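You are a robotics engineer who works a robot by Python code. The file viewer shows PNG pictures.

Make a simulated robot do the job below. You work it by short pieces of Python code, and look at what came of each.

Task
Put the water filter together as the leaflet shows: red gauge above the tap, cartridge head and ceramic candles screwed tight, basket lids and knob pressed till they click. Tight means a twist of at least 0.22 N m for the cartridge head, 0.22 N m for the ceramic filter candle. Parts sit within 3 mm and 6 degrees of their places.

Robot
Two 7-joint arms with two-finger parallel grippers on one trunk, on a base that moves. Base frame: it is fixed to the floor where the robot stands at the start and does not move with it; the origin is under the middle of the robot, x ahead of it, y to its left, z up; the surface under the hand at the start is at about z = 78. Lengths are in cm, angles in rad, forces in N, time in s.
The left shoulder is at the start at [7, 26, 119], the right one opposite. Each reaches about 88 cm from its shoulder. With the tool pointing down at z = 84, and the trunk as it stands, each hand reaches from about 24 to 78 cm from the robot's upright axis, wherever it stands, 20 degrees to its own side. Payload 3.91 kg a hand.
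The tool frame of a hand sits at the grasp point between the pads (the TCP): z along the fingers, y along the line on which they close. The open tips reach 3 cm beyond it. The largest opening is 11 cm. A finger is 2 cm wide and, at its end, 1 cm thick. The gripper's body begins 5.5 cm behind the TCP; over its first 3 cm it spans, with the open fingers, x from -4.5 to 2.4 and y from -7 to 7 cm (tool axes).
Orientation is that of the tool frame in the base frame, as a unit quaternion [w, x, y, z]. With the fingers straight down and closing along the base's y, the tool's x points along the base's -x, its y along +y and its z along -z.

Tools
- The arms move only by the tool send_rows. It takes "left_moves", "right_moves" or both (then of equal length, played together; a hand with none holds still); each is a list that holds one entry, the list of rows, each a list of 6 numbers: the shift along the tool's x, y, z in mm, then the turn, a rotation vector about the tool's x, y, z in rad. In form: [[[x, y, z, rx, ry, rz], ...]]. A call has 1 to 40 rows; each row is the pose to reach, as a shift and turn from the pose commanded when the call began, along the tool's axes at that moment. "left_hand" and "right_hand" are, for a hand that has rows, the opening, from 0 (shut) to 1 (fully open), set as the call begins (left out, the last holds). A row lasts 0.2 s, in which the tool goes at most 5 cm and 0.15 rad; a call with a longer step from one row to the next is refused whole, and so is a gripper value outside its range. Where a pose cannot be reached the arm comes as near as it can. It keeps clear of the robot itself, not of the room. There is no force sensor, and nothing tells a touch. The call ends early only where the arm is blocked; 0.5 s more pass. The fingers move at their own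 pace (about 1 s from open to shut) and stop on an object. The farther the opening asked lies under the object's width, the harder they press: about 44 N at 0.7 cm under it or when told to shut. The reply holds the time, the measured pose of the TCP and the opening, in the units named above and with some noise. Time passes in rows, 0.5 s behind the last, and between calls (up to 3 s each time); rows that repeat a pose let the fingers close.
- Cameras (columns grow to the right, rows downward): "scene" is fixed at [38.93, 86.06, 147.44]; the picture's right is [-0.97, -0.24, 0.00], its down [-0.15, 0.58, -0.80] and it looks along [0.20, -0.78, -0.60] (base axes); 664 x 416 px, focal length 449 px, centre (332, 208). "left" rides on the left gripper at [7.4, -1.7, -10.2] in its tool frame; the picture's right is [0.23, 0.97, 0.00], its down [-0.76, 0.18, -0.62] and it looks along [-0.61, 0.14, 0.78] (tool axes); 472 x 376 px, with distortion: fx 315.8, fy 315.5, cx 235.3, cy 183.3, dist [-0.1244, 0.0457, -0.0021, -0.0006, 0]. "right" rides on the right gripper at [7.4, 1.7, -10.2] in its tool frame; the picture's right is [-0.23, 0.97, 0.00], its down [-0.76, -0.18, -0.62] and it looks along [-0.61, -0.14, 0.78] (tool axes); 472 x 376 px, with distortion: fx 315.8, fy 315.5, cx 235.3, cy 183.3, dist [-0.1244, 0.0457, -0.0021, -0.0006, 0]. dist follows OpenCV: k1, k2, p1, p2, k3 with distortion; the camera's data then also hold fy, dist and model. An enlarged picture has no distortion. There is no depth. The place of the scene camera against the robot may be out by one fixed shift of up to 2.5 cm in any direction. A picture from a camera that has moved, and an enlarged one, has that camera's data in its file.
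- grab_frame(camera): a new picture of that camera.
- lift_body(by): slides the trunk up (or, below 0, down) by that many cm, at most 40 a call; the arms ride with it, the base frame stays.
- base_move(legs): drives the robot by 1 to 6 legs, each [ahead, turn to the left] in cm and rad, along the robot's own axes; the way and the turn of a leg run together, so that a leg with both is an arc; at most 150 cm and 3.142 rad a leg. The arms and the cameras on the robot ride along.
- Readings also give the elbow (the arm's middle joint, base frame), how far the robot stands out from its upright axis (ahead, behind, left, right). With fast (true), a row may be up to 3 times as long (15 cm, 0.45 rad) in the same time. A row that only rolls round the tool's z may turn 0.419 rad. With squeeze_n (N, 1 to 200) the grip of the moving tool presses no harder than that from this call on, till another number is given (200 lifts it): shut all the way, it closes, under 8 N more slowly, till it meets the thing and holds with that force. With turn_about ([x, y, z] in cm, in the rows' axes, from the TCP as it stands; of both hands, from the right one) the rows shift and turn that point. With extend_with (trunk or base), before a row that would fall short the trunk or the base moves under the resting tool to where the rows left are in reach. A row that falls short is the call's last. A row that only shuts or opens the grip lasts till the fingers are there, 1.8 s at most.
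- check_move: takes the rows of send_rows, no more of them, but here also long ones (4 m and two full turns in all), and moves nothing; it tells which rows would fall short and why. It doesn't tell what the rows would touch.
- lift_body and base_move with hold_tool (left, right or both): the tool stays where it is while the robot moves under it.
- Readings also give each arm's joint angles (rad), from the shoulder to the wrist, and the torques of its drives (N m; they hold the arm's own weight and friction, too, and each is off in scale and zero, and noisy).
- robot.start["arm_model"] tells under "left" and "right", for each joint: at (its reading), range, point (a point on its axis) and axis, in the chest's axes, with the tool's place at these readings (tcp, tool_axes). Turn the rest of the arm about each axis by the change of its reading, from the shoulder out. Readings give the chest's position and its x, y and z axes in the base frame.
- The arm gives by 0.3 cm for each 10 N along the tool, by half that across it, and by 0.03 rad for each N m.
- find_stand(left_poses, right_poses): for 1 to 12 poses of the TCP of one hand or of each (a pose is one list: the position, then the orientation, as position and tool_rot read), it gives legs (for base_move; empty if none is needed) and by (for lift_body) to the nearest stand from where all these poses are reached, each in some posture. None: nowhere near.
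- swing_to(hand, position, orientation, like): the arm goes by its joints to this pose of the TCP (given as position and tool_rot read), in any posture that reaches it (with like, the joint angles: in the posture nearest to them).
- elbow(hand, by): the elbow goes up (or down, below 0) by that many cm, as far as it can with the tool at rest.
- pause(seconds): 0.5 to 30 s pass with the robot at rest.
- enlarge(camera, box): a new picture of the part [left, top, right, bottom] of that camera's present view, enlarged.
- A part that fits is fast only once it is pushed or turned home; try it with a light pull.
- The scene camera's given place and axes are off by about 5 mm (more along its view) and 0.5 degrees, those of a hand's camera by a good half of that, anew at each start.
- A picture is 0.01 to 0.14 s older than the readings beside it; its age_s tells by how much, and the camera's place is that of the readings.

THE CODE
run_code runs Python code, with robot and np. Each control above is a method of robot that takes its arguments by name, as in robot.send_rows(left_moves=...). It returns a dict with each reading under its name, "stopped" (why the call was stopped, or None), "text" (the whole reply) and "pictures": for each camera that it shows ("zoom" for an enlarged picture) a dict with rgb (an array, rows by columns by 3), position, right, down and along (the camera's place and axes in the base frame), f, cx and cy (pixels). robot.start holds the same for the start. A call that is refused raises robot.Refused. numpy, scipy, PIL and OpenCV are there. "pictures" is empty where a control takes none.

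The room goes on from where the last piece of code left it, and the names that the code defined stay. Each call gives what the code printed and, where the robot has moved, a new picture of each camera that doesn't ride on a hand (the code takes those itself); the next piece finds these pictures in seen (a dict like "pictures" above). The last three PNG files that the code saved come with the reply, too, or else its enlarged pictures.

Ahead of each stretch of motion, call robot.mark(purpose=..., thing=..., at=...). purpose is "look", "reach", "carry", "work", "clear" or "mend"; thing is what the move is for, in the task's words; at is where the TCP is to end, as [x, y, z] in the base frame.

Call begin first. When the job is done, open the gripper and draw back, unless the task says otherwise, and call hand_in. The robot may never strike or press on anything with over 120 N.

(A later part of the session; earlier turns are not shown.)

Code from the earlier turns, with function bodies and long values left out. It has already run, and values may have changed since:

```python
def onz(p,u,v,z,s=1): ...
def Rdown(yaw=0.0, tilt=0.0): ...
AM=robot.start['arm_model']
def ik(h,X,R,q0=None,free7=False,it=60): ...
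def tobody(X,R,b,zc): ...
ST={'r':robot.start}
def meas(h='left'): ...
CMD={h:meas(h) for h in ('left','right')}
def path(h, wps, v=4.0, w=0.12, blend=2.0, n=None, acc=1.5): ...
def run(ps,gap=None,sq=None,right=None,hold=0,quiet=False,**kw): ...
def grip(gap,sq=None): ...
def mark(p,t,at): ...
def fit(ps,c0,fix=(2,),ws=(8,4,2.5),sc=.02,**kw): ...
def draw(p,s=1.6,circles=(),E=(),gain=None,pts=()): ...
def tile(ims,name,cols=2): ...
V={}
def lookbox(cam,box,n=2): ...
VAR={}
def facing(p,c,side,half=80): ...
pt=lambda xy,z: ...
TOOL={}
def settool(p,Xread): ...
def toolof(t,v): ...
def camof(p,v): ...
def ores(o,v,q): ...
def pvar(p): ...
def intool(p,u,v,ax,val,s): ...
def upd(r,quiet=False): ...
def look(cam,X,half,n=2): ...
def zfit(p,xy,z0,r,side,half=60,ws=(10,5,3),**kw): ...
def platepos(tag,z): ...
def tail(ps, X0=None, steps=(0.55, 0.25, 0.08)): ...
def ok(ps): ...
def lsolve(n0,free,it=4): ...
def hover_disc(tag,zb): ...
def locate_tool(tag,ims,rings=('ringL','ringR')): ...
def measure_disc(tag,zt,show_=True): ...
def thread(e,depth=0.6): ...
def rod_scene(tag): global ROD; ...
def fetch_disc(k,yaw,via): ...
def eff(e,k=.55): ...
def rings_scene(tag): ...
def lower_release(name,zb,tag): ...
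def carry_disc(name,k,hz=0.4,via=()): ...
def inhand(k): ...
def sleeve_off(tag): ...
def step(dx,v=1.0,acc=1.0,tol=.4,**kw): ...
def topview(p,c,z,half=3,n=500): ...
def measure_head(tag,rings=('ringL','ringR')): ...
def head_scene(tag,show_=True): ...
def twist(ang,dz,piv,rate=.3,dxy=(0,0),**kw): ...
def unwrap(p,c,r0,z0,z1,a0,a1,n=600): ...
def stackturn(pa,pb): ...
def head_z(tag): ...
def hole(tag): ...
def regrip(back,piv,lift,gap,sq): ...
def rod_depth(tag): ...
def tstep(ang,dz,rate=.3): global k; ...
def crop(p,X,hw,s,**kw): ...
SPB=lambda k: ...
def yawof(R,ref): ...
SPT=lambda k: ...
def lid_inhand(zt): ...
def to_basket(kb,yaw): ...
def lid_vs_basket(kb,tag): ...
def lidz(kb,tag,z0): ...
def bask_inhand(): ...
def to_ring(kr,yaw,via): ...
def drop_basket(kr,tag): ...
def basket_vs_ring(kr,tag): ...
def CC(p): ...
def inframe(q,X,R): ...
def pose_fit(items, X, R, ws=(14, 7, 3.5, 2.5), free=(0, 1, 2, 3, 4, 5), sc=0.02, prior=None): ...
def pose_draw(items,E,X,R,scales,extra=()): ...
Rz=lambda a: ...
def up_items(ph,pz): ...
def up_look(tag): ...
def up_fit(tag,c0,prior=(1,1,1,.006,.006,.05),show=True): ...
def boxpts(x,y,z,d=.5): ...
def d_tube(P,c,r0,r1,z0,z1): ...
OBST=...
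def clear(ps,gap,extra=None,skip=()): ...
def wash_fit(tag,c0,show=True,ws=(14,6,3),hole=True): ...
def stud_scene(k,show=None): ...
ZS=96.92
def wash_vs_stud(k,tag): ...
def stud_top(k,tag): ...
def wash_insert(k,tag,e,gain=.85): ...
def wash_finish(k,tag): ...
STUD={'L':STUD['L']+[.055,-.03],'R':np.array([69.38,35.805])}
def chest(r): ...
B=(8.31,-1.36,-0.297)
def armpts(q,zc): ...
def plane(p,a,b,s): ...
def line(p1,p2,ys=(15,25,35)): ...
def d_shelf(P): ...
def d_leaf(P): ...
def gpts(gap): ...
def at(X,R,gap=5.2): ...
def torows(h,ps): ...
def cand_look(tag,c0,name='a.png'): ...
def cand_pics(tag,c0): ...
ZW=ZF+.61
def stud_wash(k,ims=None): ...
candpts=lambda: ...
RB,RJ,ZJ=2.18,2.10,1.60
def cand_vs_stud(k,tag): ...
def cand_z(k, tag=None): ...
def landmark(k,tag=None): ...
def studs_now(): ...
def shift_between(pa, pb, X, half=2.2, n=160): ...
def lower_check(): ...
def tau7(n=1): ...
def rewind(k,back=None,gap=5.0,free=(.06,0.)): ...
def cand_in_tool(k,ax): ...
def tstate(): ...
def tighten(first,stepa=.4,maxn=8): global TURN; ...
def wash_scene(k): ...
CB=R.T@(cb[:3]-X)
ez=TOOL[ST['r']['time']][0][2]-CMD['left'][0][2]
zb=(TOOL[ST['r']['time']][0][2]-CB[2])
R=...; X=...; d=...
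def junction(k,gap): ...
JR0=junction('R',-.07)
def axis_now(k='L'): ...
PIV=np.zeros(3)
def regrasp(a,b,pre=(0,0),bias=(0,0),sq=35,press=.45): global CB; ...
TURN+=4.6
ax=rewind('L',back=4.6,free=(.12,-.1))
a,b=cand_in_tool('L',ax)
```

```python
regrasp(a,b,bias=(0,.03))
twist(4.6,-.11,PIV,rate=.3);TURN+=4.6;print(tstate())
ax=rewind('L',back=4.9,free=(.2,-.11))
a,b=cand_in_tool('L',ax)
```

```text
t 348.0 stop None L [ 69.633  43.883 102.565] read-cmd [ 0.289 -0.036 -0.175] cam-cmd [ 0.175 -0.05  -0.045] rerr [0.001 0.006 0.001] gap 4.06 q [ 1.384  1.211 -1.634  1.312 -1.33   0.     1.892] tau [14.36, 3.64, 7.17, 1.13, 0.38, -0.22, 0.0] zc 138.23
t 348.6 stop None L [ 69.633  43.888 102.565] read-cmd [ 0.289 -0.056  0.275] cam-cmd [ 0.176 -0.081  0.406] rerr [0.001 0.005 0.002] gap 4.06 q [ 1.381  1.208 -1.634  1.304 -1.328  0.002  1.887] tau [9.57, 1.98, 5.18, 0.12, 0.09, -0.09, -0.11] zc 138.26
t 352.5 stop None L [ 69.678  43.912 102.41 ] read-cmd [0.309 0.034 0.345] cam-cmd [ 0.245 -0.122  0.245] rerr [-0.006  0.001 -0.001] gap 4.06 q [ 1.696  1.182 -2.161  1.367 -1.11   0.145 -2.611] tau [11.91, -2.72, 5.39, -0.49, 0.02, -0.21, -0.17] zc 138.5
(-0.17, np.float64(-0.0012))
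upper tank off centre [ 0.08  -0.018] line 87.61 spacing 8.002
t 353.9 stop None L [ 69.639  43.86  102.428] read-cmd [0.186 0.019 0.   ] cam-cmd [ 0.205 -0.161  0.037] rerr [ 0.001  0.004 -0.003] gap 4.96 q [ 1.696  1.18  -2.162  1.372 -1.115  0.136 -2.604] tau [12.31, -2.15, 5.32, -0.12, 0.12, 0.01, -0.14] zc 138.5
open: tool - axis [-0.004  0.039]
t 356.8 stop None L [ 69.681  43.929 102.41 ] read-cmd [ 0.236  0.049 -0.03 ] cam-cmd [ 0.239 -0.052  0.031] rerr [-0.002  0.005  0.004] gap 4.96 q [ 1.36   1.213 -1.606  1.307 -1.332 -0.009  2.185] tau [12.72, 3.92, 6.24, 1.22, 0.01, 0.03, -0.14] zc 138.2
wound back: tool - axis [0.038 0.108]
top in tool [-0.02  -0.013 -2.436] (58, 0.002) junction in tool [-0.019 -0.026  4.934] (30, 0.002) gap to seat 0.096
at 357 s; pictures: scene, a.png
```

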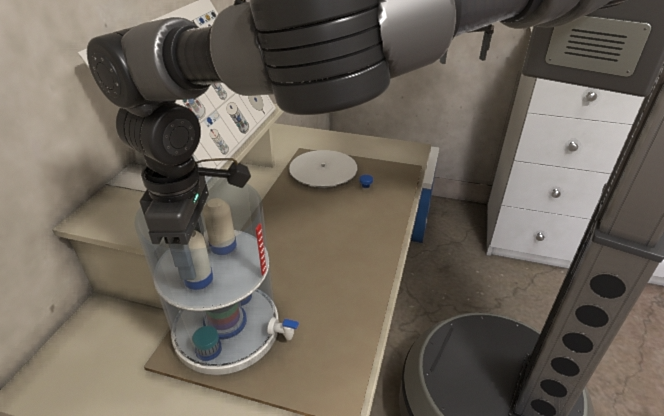

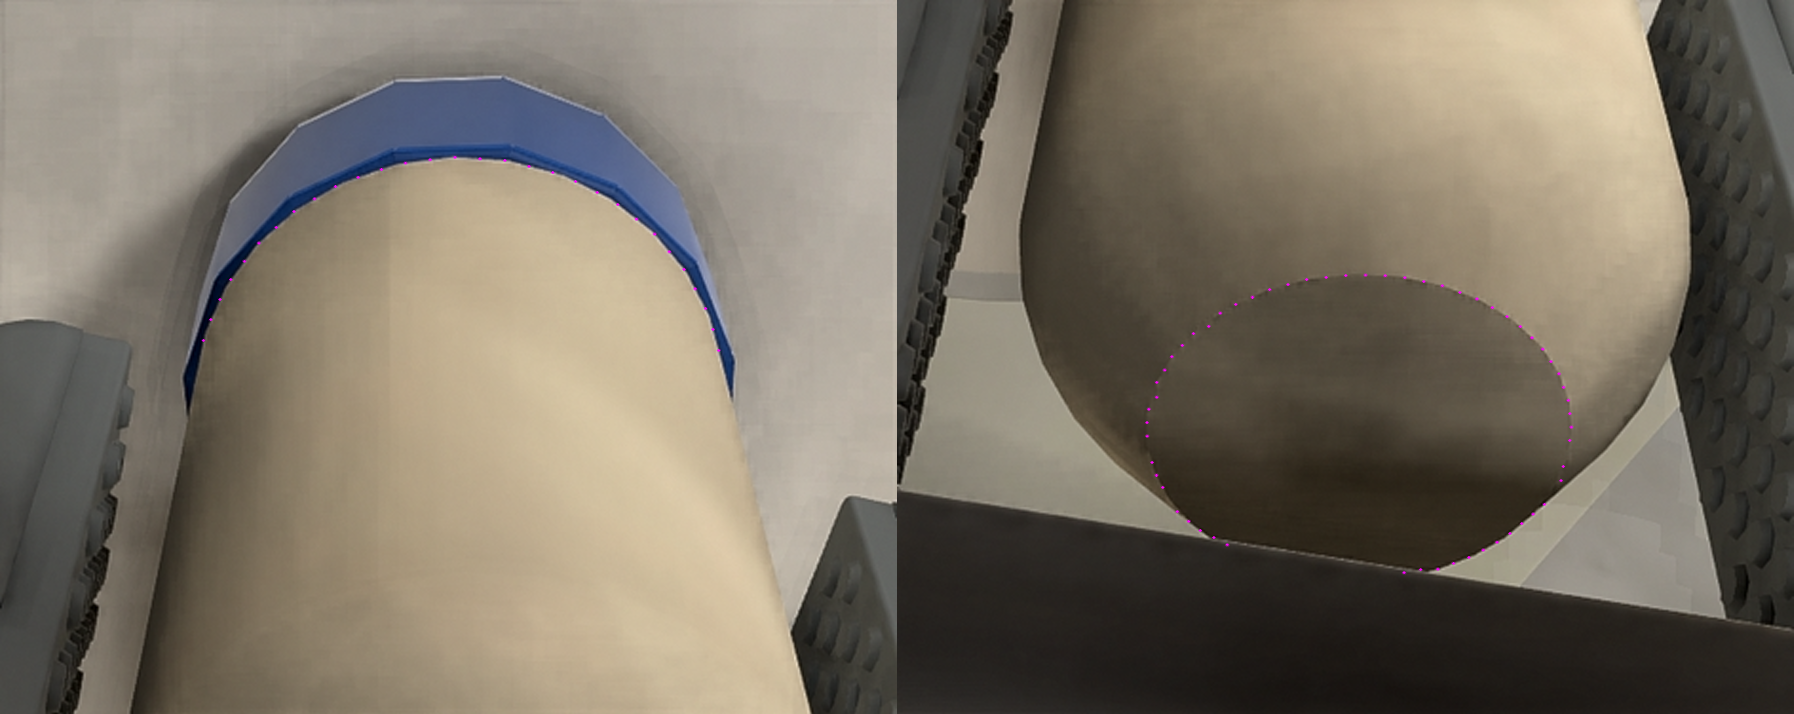

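```python
regrasp(a,b,bias=(0,.02),sq=24,press=.55)
tighten(3.8,stepa=.3,maxn=5)
print(TURN,tstate());ax=axis_now();tile([cand_z('L')],'a.png')
```

```text
t 358.2 stop None L [ 69.702  43.868 102.34 ] read-cmd [ 0.243 -0.058 -0.15 ] cam-cmd [ 0.226 -0.042  0.01 ] rerr [-0.001  0.005  0.003] gap 4.06 q [ 1.36   1.211 -1.606  1.306 -1.333 -0.009  2.183] tau [13.37, 4.09, 6.49, 0.71, 0.18, -0.04, -0.12] zc 138.21
t 358.9 stop None L [ 69.701  43.866 102.34 ] read-cmd [ 0.243 -0.078  0.4  ] cam-cmd [ 0.225 -0.067  0.561] rerr [-0.001  0.005  0.003] gap 4.06 q [ 1.356  1.206 -1.604  1.293 -1.33  -0.007  2.176] tau [7.15, 1.18, 3.56, 0.73, 0.26, 0.41, -0.03] zc 138.22
t 362.1 stop None L [ 69.611  43.937 102.236] read-cmd [0.143 0.042 0.481] cam-cmd [ 0.146 -0.044  0.452] rerr [-0.003 -0.003  0.006] gap 4.06 q [ 1.613  1.194 -2.033  1.351 -1.155  0.106 -1.529] tau [8.46, -1.03, 3.89, 0.77, 0.22, 0.44, -0.11] zc 138.38
   turn 18.4 tau7 -0.11 lag 0.006
t 363.0 stop None L [ 69.598  43.869 102.208] read-cmd [0.153 0.042 0.478] cam-cmd [ 0.109 -0.18   0.414] rerr [-0.001 -0.002  0.004] gap 4.06 q [ 1.63   1.187 -2.065  1.351 -1.147  0.115 -1.824] tau [8.64, -1.49, 4.09, 1.8, 0.43, 0.3, 0.01] zc 138.49
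   turn 18.7 tau7 0.01 lag 0.0042
t 363.7 stop None L [ 69.684  43.96  102.214] read-cmd [0.173 0.042 0.486] cam-cmd [0.262 0.002 0.433] rerr [0.001 0.001 0.016] gap 4.06 q [ 1.648  1.183 -2.094  1.351 -1.134  0.126 -2.11 ] tau [8.26, -2.43, 3.98, 0.61, 0.52, 0.49, -0.53] zc 138.39
   turn 19.0 tau7 -0.53 lag 0.0161
19.0 (-0.53, np.float64(0.0161))
upper tank off centre [0.077 0.001] line 87.67 spacing 8.007
gap to seat: by tool -0.1 by scene -0.246 sideways [-0.028 -0.021] (35, 0.002) | by tool xy [-0.096  0.252] press 0.46
at 364 s; pictures: scene, a.png
```

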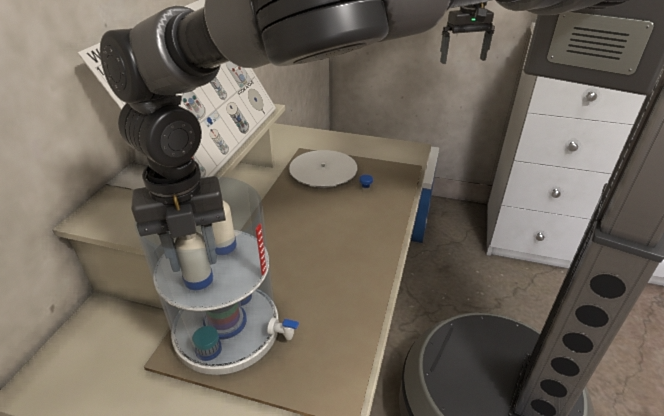

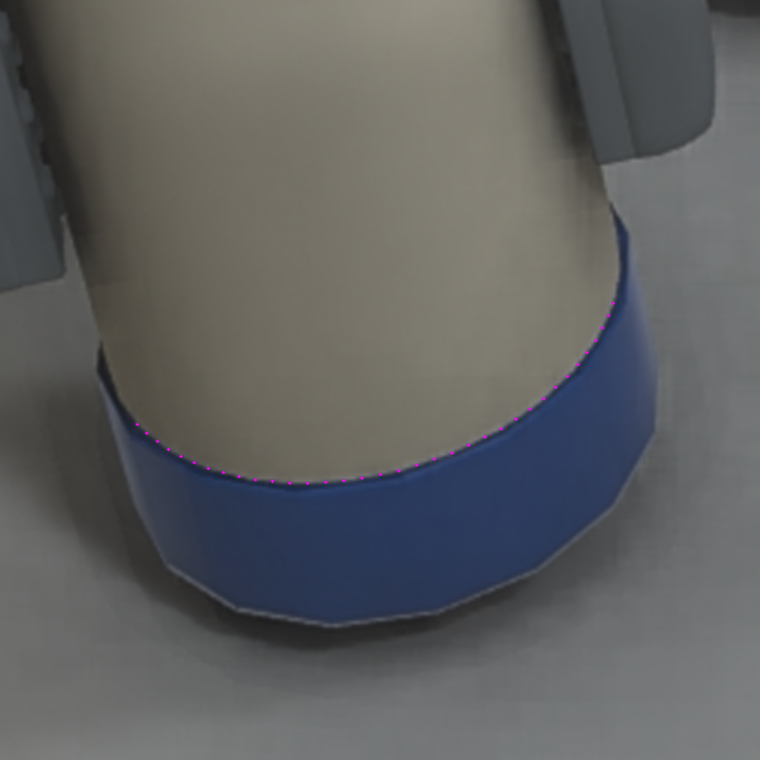

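```python
X,R=CMD['left'];Xt=TOOL[ST['r']['time']][0]
Xn=np.r_[ax-[.16,-.03],Xt[2]+.05]
mark('clear','ceramic filter candle',Xn+[0,0,9])
run([((X+Xn)/2,R),(Xn,R)],gap=5.0,hold=1)
a,b=cand_in_tool('L',ax)
STUD['L']=axis_now();STUD['R']=junction('R',-.07);UC=(STUD['L']+STUD['R'])/2
OBST['candL']=lambda P:d_tube(P,STUD['L'],-1,2.12,95,104.8)
pk=look('scene',[53.6,-12.1,80.3],3,8);pp=look('scene',[66.2,-16.7,80.3],8,8);V['knob','s']=pk;V['lid','s']=pp
tile([crop(pk,[53.6,-12.1,80.3],400,6,pts=[[53.6,-12.1,81.3],[53.6,-12.1,78.94]]),crop(pp,[66.2,-16.7,80.3],400,6,pts=[[66.2,-16.7,80.1]])],'a.png')
tile([draw(pp,2.4,circles=[[66.2,-16.7,80.1,9.3]])],'b.png')
q0=np.array(ST['r']['left_joint angles'])
print(AM['left']['range'])
for zc in(138,132,128,124,120):
    print(zc,[(np.round(ik('left',*tobody(P,Rdown(-2.5),B,zc),q0=q0,it=120)[0],2).tolist(),round(ik('left',*tobody(P,Rdown(-2.5),B,zc),q0=q0,it=120)[1],1)) for P in([66.2,-16.7,83.5],[69.5,39.8,114])])
pf=robot.grab_frame(camera='scene')['pictures']['scene'];pf['cam']='scene';q=CC(pf)
print('cabinet foot',onz(q,490,252,0),onz(q,572,263,0))
```

```text
t 364.7 stop None L [ 69.782  43.728 102.15 ] read-cmd [ 0.293 -0.152 -0.204] cam-cmd [ 0.318 -0.135 -0.024] rerr [0.001 0.003 0.001] gap 4.99 q [ 1.695  1.173 -2.162  1.367 -1.114  0.141 -2.1  ] tau [13.36, -1.67, 5.74, 0.41, 0.21, -0.06, -0.12] zc 138.07
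top in tool [-0.249  0.047 -2.496] (48, 0.003) junction in tool [-0.195  0.018  4.874] (30, 0.002) gap to seat -0.103
upper tank off centre [ 0.07  -0.016] line 87.56 spacing 8.008
[[-1.15192, 2.96706], [-0.40143, 2.56563], [-2.56563, 2.56563], [0.03491, 2.51327], [-1.46608, 1.46608], [-2.00713, 2.00713], [-3.00197, 3.00197]]
138 [([1.18, -0.33, -2.56, 0.4, -0.77, 0.54, 0.54], np.float64(1.4)), ([1.94, 1.19, -2.03, 1.52, -1.46, 0.14, -0.32], np.float64(0.0))]
132 [([1.22, -0.34, -2.1, 0.25, -1.13, 0.28, 0.11], np.float64(0.0)), ([2.25, 1.12, -2.32, 1.53, -1.46, 0.28, -0.31], np.float64(0.0))]
128 [([1.31, -0.2, -1.87, 0.58, -1.23, 0.06, 0.2], np.float64(0.0)), ([2.4, 1.06, -2.46, 1.52, -1.46, 0.38, -0.32], np.float64(0.0))]
124 [([1.4, -0.14, -1.84, 0.75, -1.28, 0.06, 0.29], np.float64(0.0)), ([2.51, 0.99, -2.56, 1.49, -1.46, 0.47, -0.34], np.float64(0.4))]
120 [([1.47, -0.11, -1.82, 0.86, -1.32, 0.08, 0.36], np.float64(0.0)), ([2.55, 0.95, -2.56, 1.48, -1.46, 0.5, -0.33], np.float64(2.5))]
cabinet foot [  3.797 -86.857   0.   ] [-32.909 -88.28    0.   ]
at 365 s; pictures: scene, a.png, b.png
```

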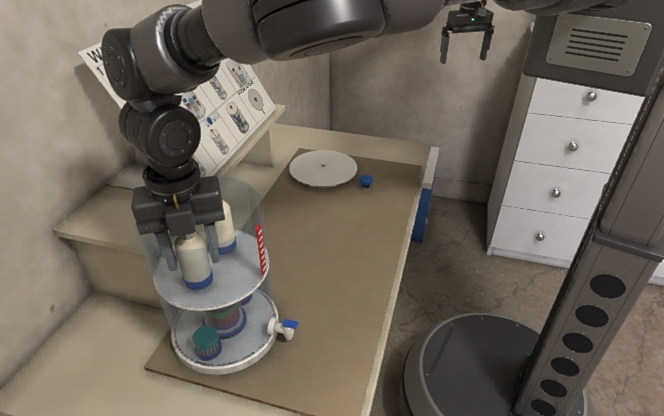

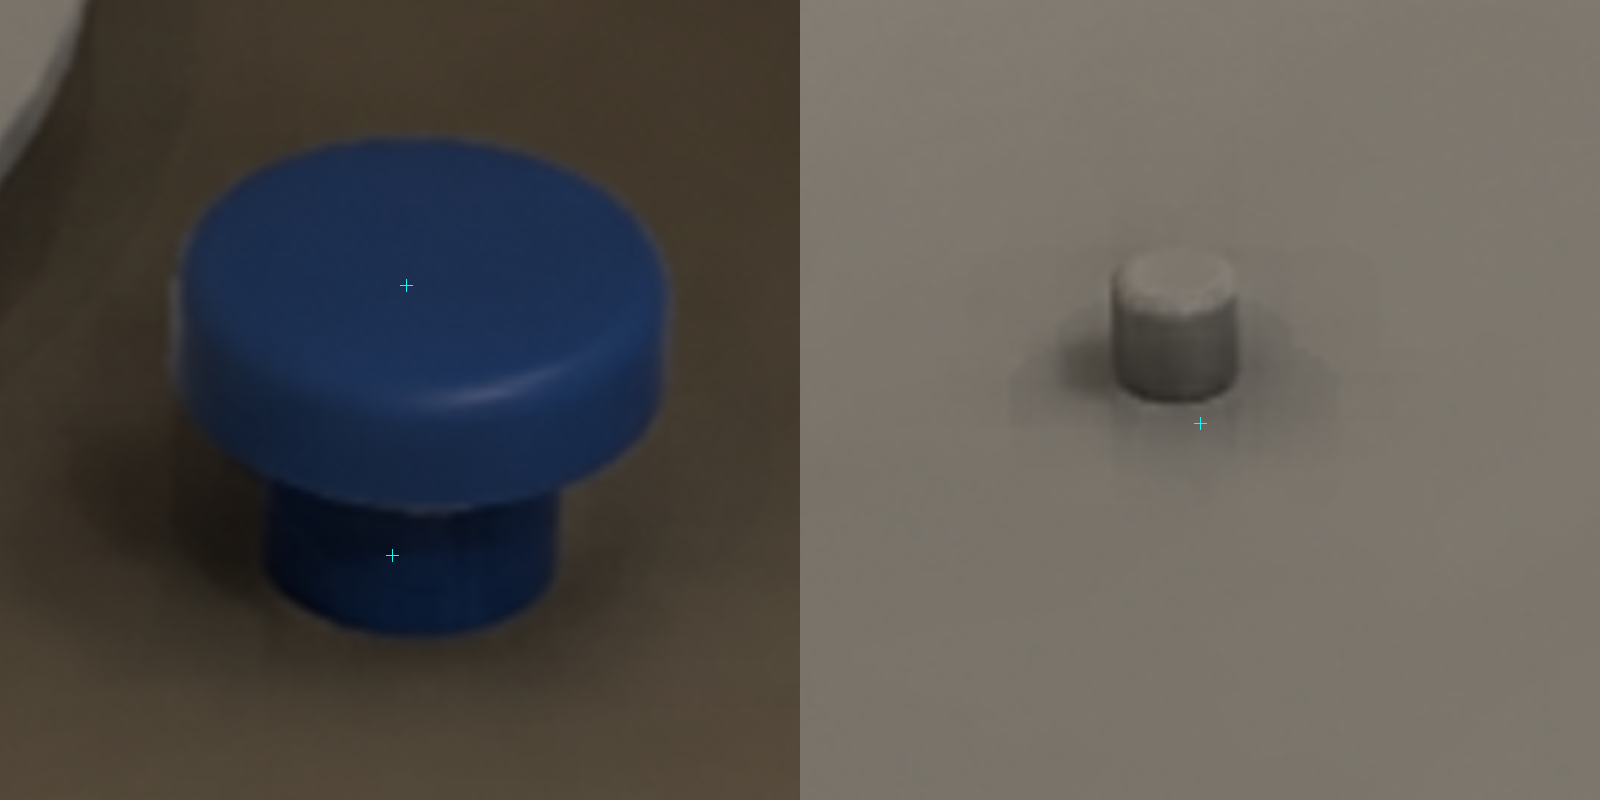

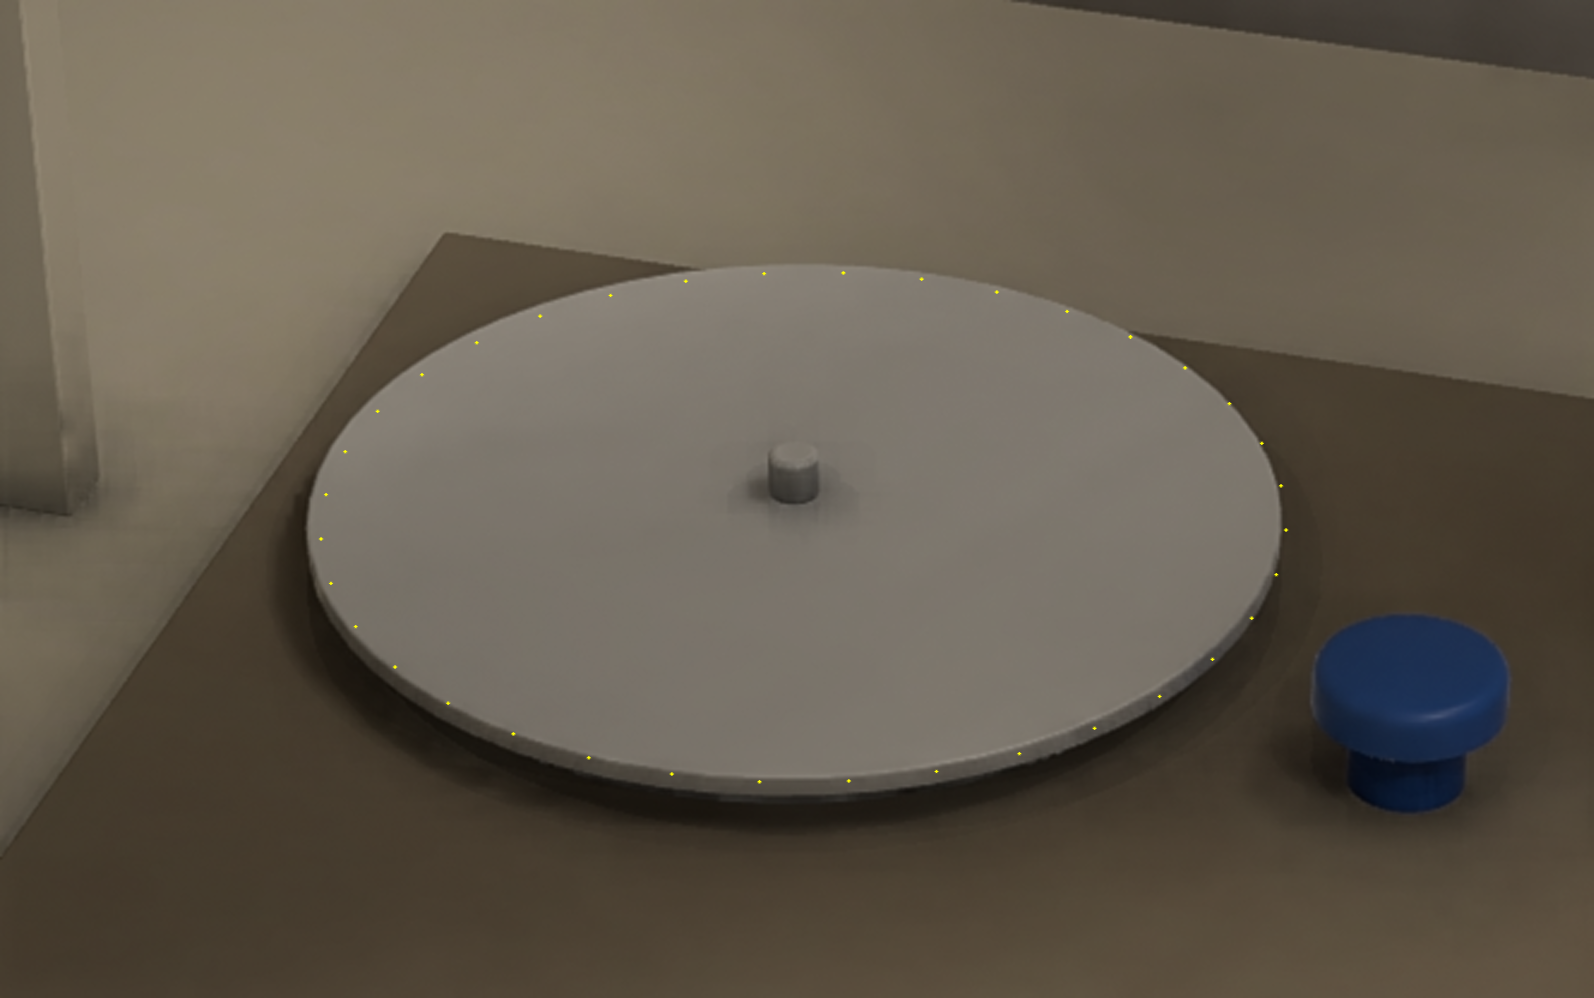

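```python
KN=np.array([53.47,-12.1]);BL=(1,.5,-.6)
cs,E1,st=fit(pk,np.r_[KN,78.94,1.1],fix=(2,),ws=(5,3,2),arc=facing(pk,np.r_[KN,79],'near',85),pol=BL,n=60);print('stem foot',cs,st)
KN=cs[:2]
c2,E2,st=fit(pk,np.r_[KN,80.4,1.8],fix=(0,1),ws=(5,3,2),arc=[(20,60),(135,175)],n=90);print('cap bottom',c2,st)
c3,E3,st=fit(pk,np.r_[KN,81.3,1.8],fix=(0,1),ws=(5,3,2),arc=facing(pk,np.r_[KN,79],'far',80),pol=BL,n=60);print('cap top',c3,st)
cl_,E4,st=fit(pp,[66.45,-16.9,80.14,9.4],fix=(2,),ws=(8,4,2.5),arc=facing(pp,[66.4,-17,80],'far',95),pol=-1);print('lid top',cl_,st)
c5,E5,st=fit(pp,np.r_[cl_[:2],79.74,cl_[3]],fix=(0,1,3),ws=(5,3),arc=facing(pp,cl_,'near',70),pol=-1);print('lid plate bottom',c5,st)
c6,E6,st=fit(pp,np.r_[cl_[:2],80.14,.48],fix=(2,),ws=(4,2.5,2),arc=facing(pp,cl_,'near',85),pol=1,n=40);print('peg foot',c6,st)
LID=cl_[:2].copy();RLID=cl_[3]
tile([crop(pk,np.r_[KN,80.3],400,6,E=E1+E2+E3),crop(pp,np.r_[LID,80.3],400,6,E=E6,circles=[np.r_[c6[:2],81.1,.4]])],'a.png')
OBST['lid']=lambda P:d_tube(P,LID,-1,9.4,79,80.15)
YK=-.6;Rk=Rdown(YK);X,R=CMD['left'];print(yawof(R,-4))
ps=path('left',[(X+[0,0,9.5],R),(np.r_[66,30,111.5],Rdown(-3.4)),(np.r_[KN+[.5,3],98.5],Rdown(YK-.15)),(np.r_[KN,96.3],Rk)],v=3.6,w=.148,blend=1.4,acc=.8)
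print(len(ps));clear(ps,5.0);ok(ps)
```

```text
stem foot [ 53.49  -12.14   78.94    1.072] (29, 0.002)
cap bottom [ 53.49  -12.14   80.523   1.757] (20, 0.002)
cap top [ 53.49  -12.14   81.479   1.679] (27, 0.003)
lid top [ 66.423 -16.831  80.14    9.373] (38, 0.004)
lid plate bottom [ 66.423 -16.831  79.731   9.373] (26, 0.006)
peg foot [ 66.45  -16.853  80.14    0.531] (12, 0.006)
-4.18
32
clearance {'tank': (0.78, 0), 'shelf': (8.2, 0), 'leaflet': (14.17, 0), 'candR': (3.63, 2), 'candL': (0.27, 3), 'lid': (13.45, 31)}
at 365 s; pictures: scene, a.png
```

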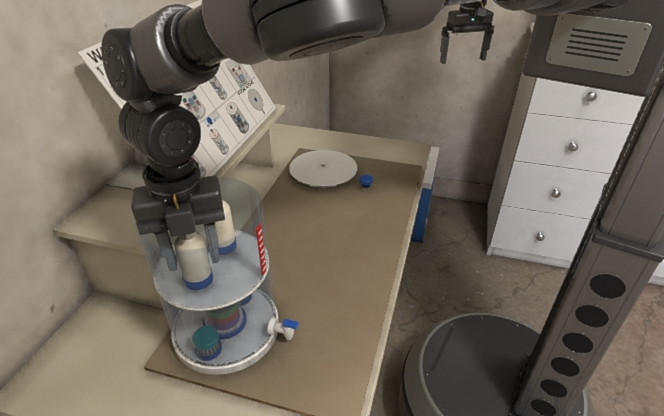

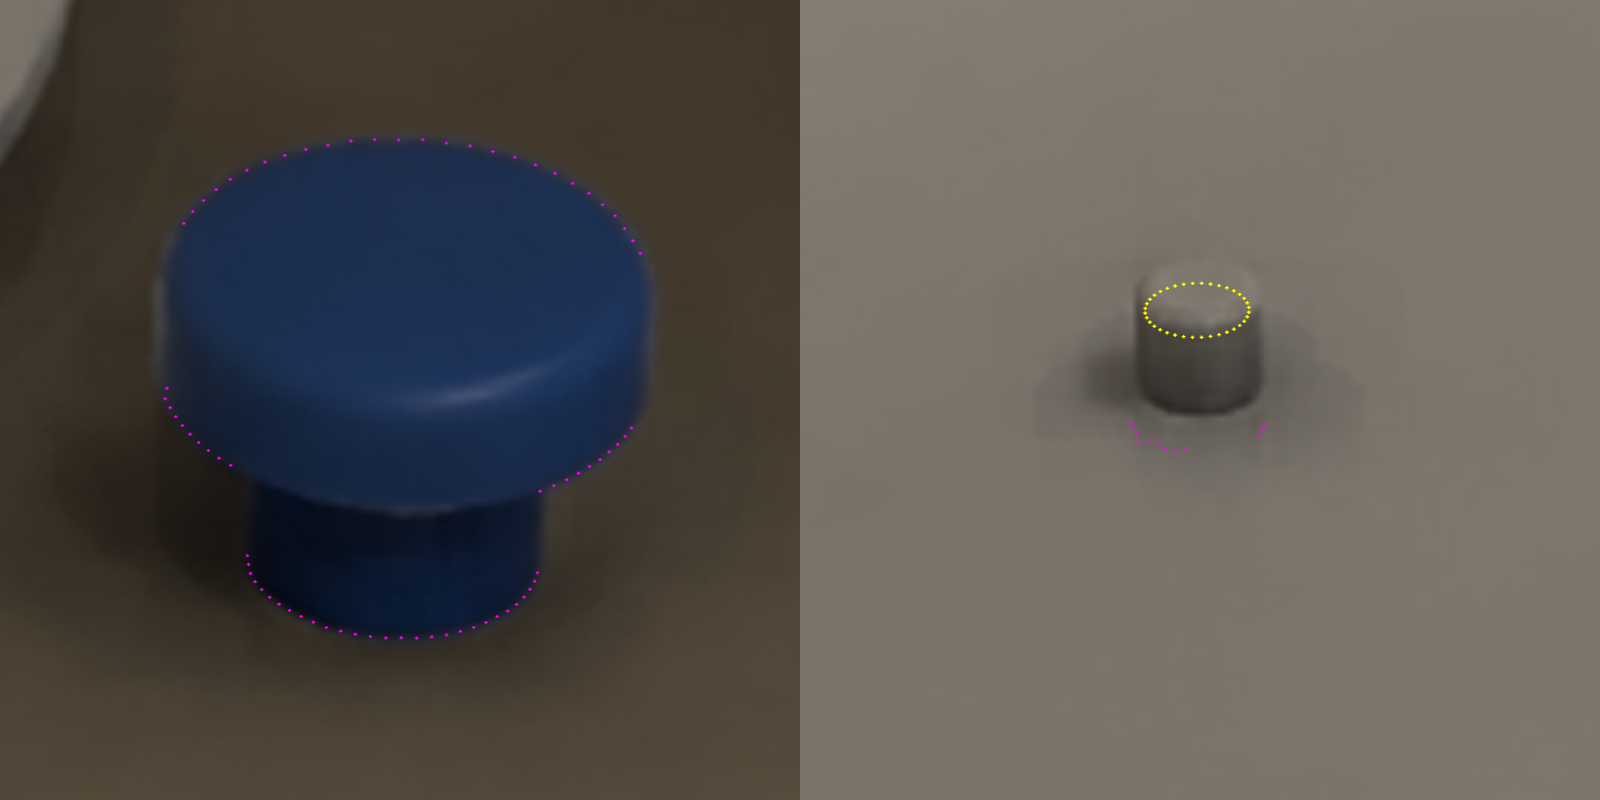

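```python
mark('reach','knob',np.r_[KN,83.2])
run(ps)
r=robot.lift_body(by=-10.0);print(r['stopped']);ST['r']=r;CMD['left']=meas('left');CMD['right']=meas('right');upd(r)
hk=look('left',np.r_[KN,80.8],3,4);V['K0','h']=hk
hp=look('left',np.r_[LID,80.8],2,4);V['K0','p']=hp
hf=lookbox('left',[0,0,472,376],3);V['K0','f']=hf
tile([draw(hk,1.9,gain=(5,170),circles=[np.r_[KN,81.48,1.68],np.r_[KN,80.52,1.76]]),draw(hp,1.9,gain=(5,170),circles=[np.r_[LID,80.44,.48]]),draw(hf,1.9,gain=(5,170),circles=[np.r_[LID,80.14,RLID]])],'a.png')
```

```text
t 371.6 stop None L [ 53.521 -12.185  96.187] read-cmd [ 0.04  0.04 -0.15] cam-cmd [ 0.021 -0.131 -0.077] rerr [0.004 0.006 0.002] gap 4.99 q [ 1.382  0.042 -1.874  1.522 -1.255 -0.166  2.752] tau [19.66, -1.14, 6.81, 1.3, 0.17, -0.08, -0.2] zc 138.53
None
t 373.4 stop None L [ 53.528 -12.256  86.145] read-cmd [0. 0. 0.] cam-cmd [-0.045 -0.152  0.19 ] rerr [-0.    -0.003  0.001] gap 4.99 q [ 1.396  0.038 -1.892  1.529 -1.239 -0.154  2.761] tau [19.39, -0.97, 6.77, 1.72, 0.22, 0.11, -0.11] zc 128.31
at 373 s; pictures: scene, a.png
```

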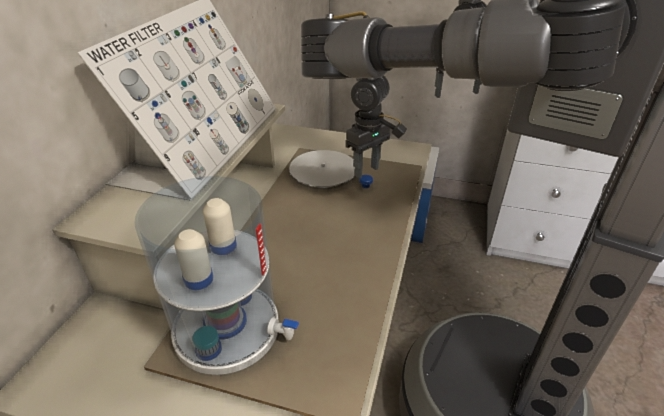

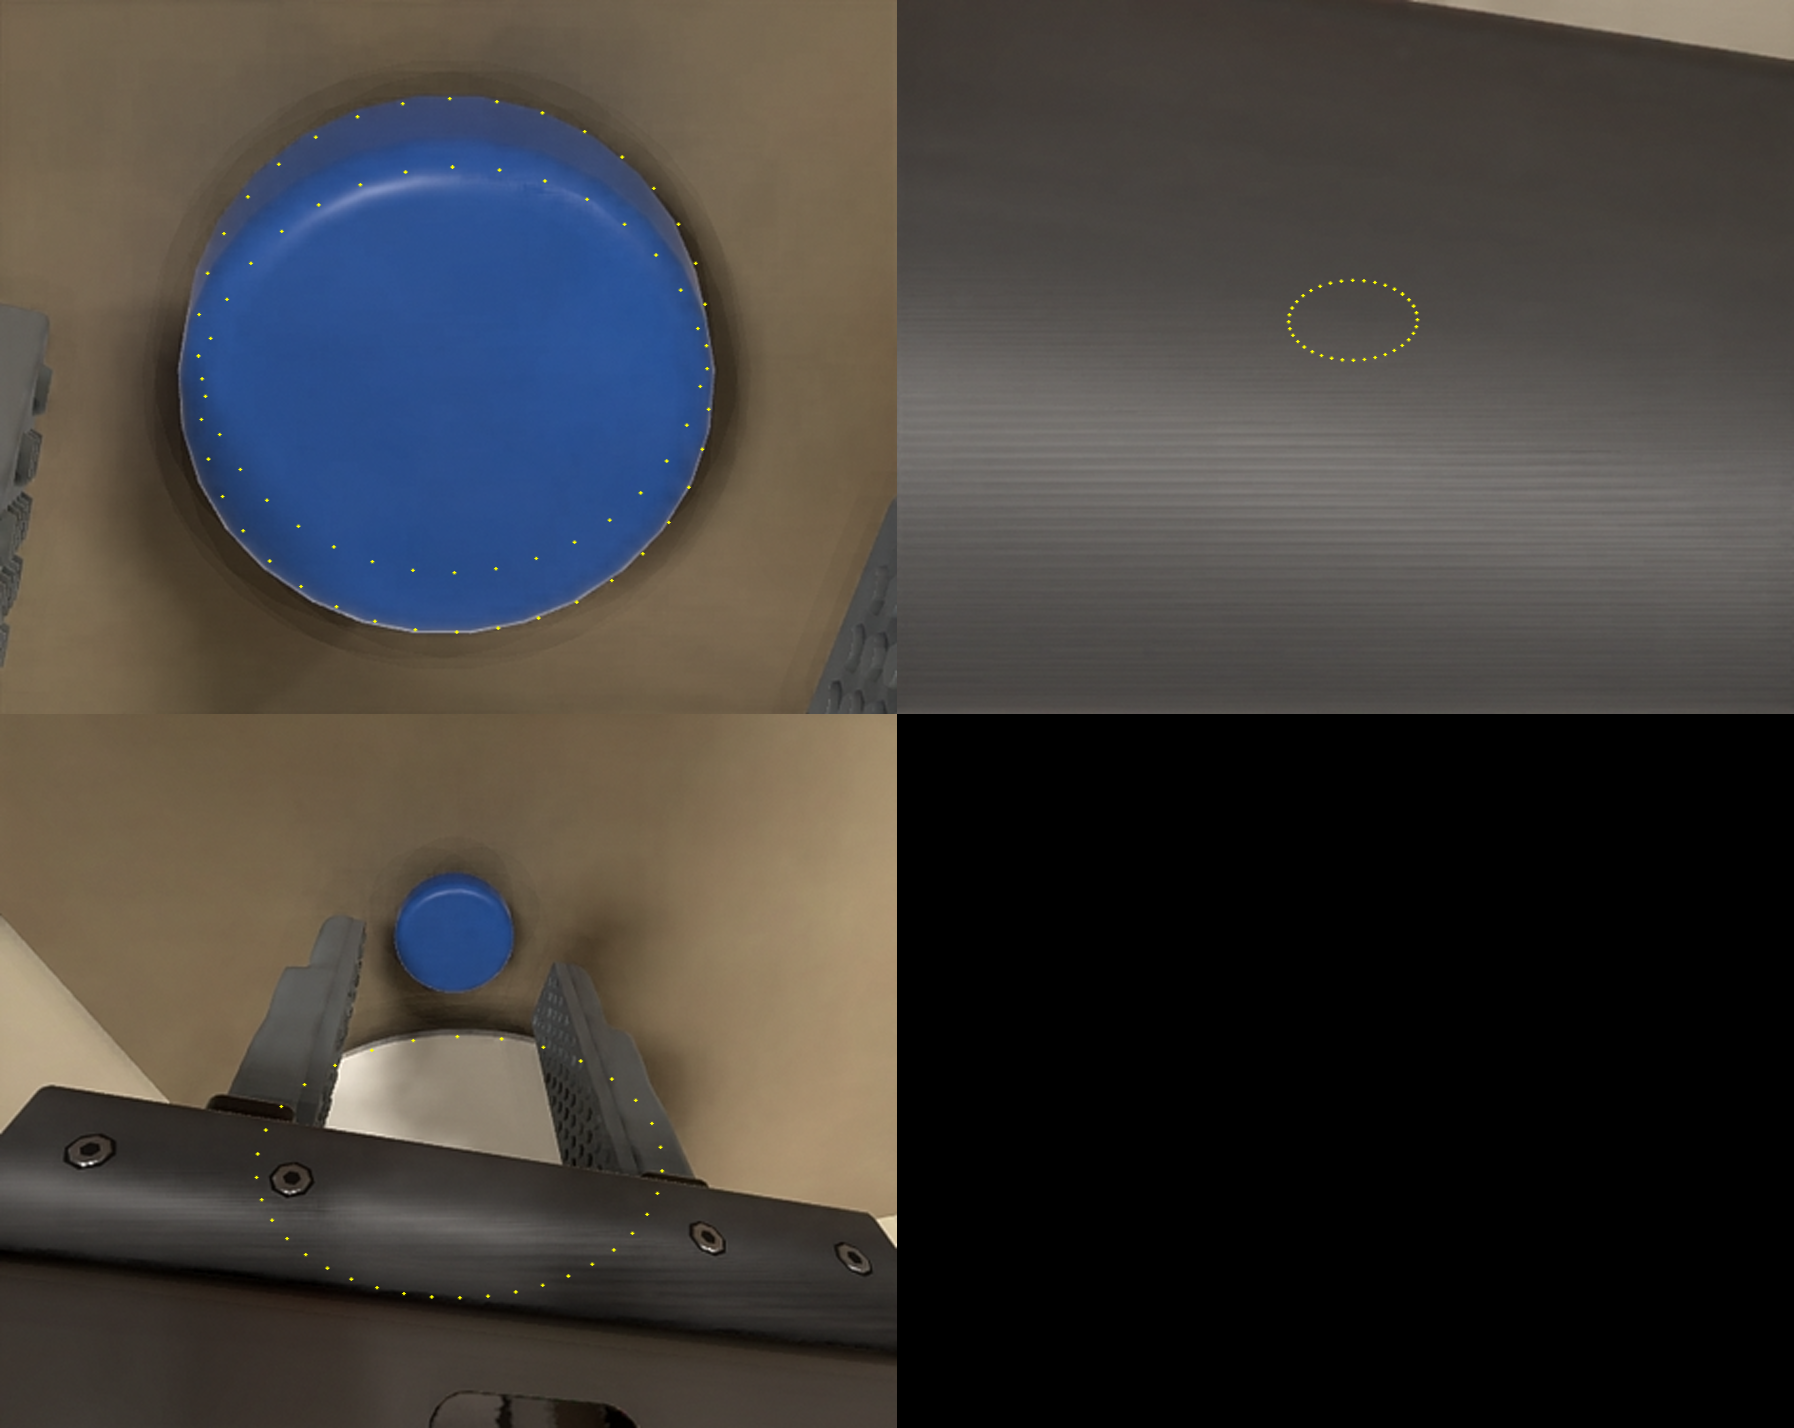

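```python
def knob_fit(ph,c0,ws=(14,7,3),free=(0,1)):
    # c0: foot of the stem
    its=[(ph,[0,0,1.60,1.79],('near',55),dict(pol=(1,.3,-1),n=90),1),(ph,[0,0,2.42,1.76],('far',55),dict(pol=(1,.3,-1),n=90),1)]
    Xk,_,E,rep=pose_fit(its,c0,np.eye(3),ws=ws,free=free);X,R=toolof(ph['t'],VAR);print('knob',Xk,'in tool',R.T@(Xk-X),rep);return Xk,E
Xk,E=knob_fit(hk,np.r_[KN,78.94])
X,R=CMD['left'];Xt=TOOL[ST['r']['time']][0]
K1=X+(np.r_[Xk[:2],83.25]-Xt)
run(tail(path('left',[(K1,Rk)],v=1.6,acc=.8)))
hk=look('left',np.r_[KN,80.8],2.8,4);Xk,E=knob_fit(hk,Xk);V['K1','h']=hk
tile([draw(hk,1.9,gain=(5,170),E=E)],'a.png')
```

```text
knob [ 53.464 -12.184  78.94 ] in tool [0.053 0.017 7.205] [(28, -0.013), (28, -0.012)]
t 374.7 stop None L [ 53.597 -12.236  83.251] read-cmd [ 0.074 -0.143  0.085] cam-cmd [ 0.149 -0.115  0.107] rerr [-0.003  0.002  0.002] gap 4.99 q [ 1.342  0.033 -1.916  1.468 -1.194 -0.188  2.707] tau [19.09, -1.23, 6.27, 1.04, 0.21, 0.09, -0.17] zc 128.31
knob [ 53.502 -12.13   78.94 ] in tool [0.138 0.051 4.311] [(28, -0.003), (28, -0.003)]
at 375 s; pictures: scene, a.png
```

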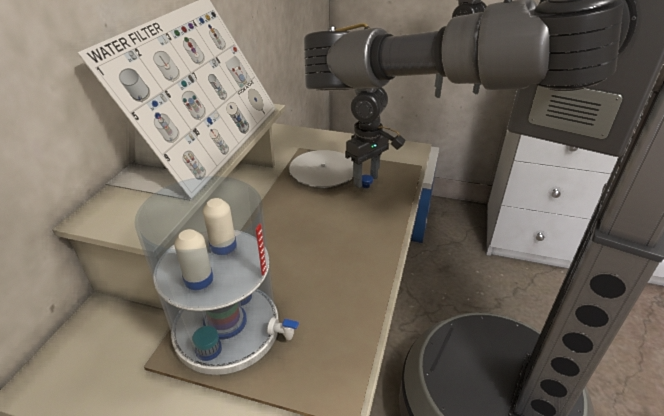

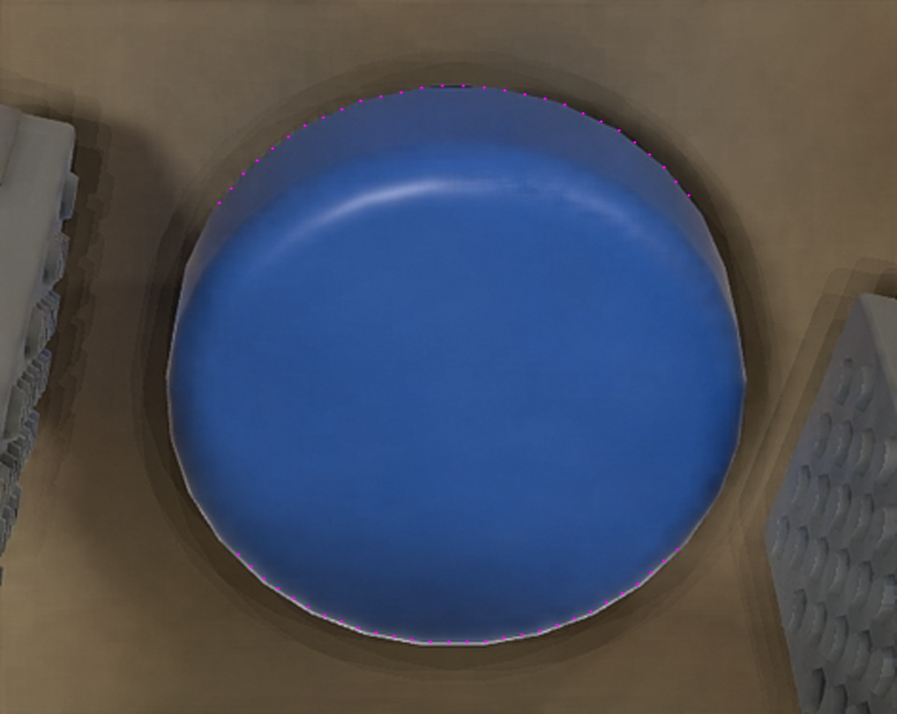

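```python
grip(0,44)
hk=look('left',np.r_[KN,80.8],2.8,4);Xk,E=knob_fit(hk,Xk,ws=(10,5,3));X,R=toolof(hk['t'],VAR);KB=R.T@(Xk-X)
X,R=CMD['left'];Xh=np.r_[LID-[.08,-.1],83.35]-Rk@KB
ps=tail(path('left',[(X+[.3,-.1,4],Rk),(Xh+[-2,.7,.8],Rk),(Xh,Rk)],v=3.2,blend=1.5,acc=1.0))
clear(ps,3.6);ok(ps)
mark('carry','knob',Xh-[0,0,2.9])
run(ps)
X,R=toolof(ST['r']['time'],VAR);c0=X+R@KB
hp=look('left',np.r_[LID,81.5],2.6,6);sp=look('scene',np.r_[LID,82],2,10);hf=lookbox('left',[0,0,472,376],4);V['K2','h']=hp;V['K2','s']=sp;V['K2','f']=hf
print(c0)
tile([draw(hp,1.9,gain=(5,190),circles=[np.r_[LID,80.44,.48]]),crop(sp,np.r_[LID,82.3],400,6,circles=[np.r_[c0,1.07]]),draw(hf,1.9,gain=(5,190),circles=[np.r_[LID,80.14,RLID]])],'a.png')
```

```text
t 375.9 stop None L [ 53.53  -12.211  83.347] read-cmd [-0.096 -0.023  0.205] cam-cmd [ 0.183 -0.185  0.179] rerr [-0.001 -0.004  0.001] gap 3.39 q [ 1.344  0.03  -1.916  1.473 -1.197 -0.195  2.714] tau [19.49, -1.25, 6.39, 2.11, 0.09, -0.04, -0.09] zc 128.31
knob [ 53.495 -12.152  78.94 ] in tool [0.08  0.021 4.407] [(27, 0.019), (28, 0.016)]
clearance {'tank': (39.3, 0), 'shelf': (6.37, 10), 'leaflet': (5.93, 10), 'candR': (42.38, 1), 'candL': (50.11, 1), 'lid': (2.85, 0)}
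t 378.4 stop None L [ 66.317 -16.807  87.827] read-cmd [-0.097  0.014  0.033] cam-cmd [-0.064 -0.041  0.107] rerr [-0.    -0.002  0.001] gap 3.39 q [ 1.449 -0.152 -1.986  0.81  -1.194  0.176  2.29 ] tau [21.9, -0.35, 4.42, -0.36, 0.14, 0.01, -0.08] zc 128.06
[ 66.271 -16.746  83.42 ]
at 378 s; pictures: scene, a.png
```

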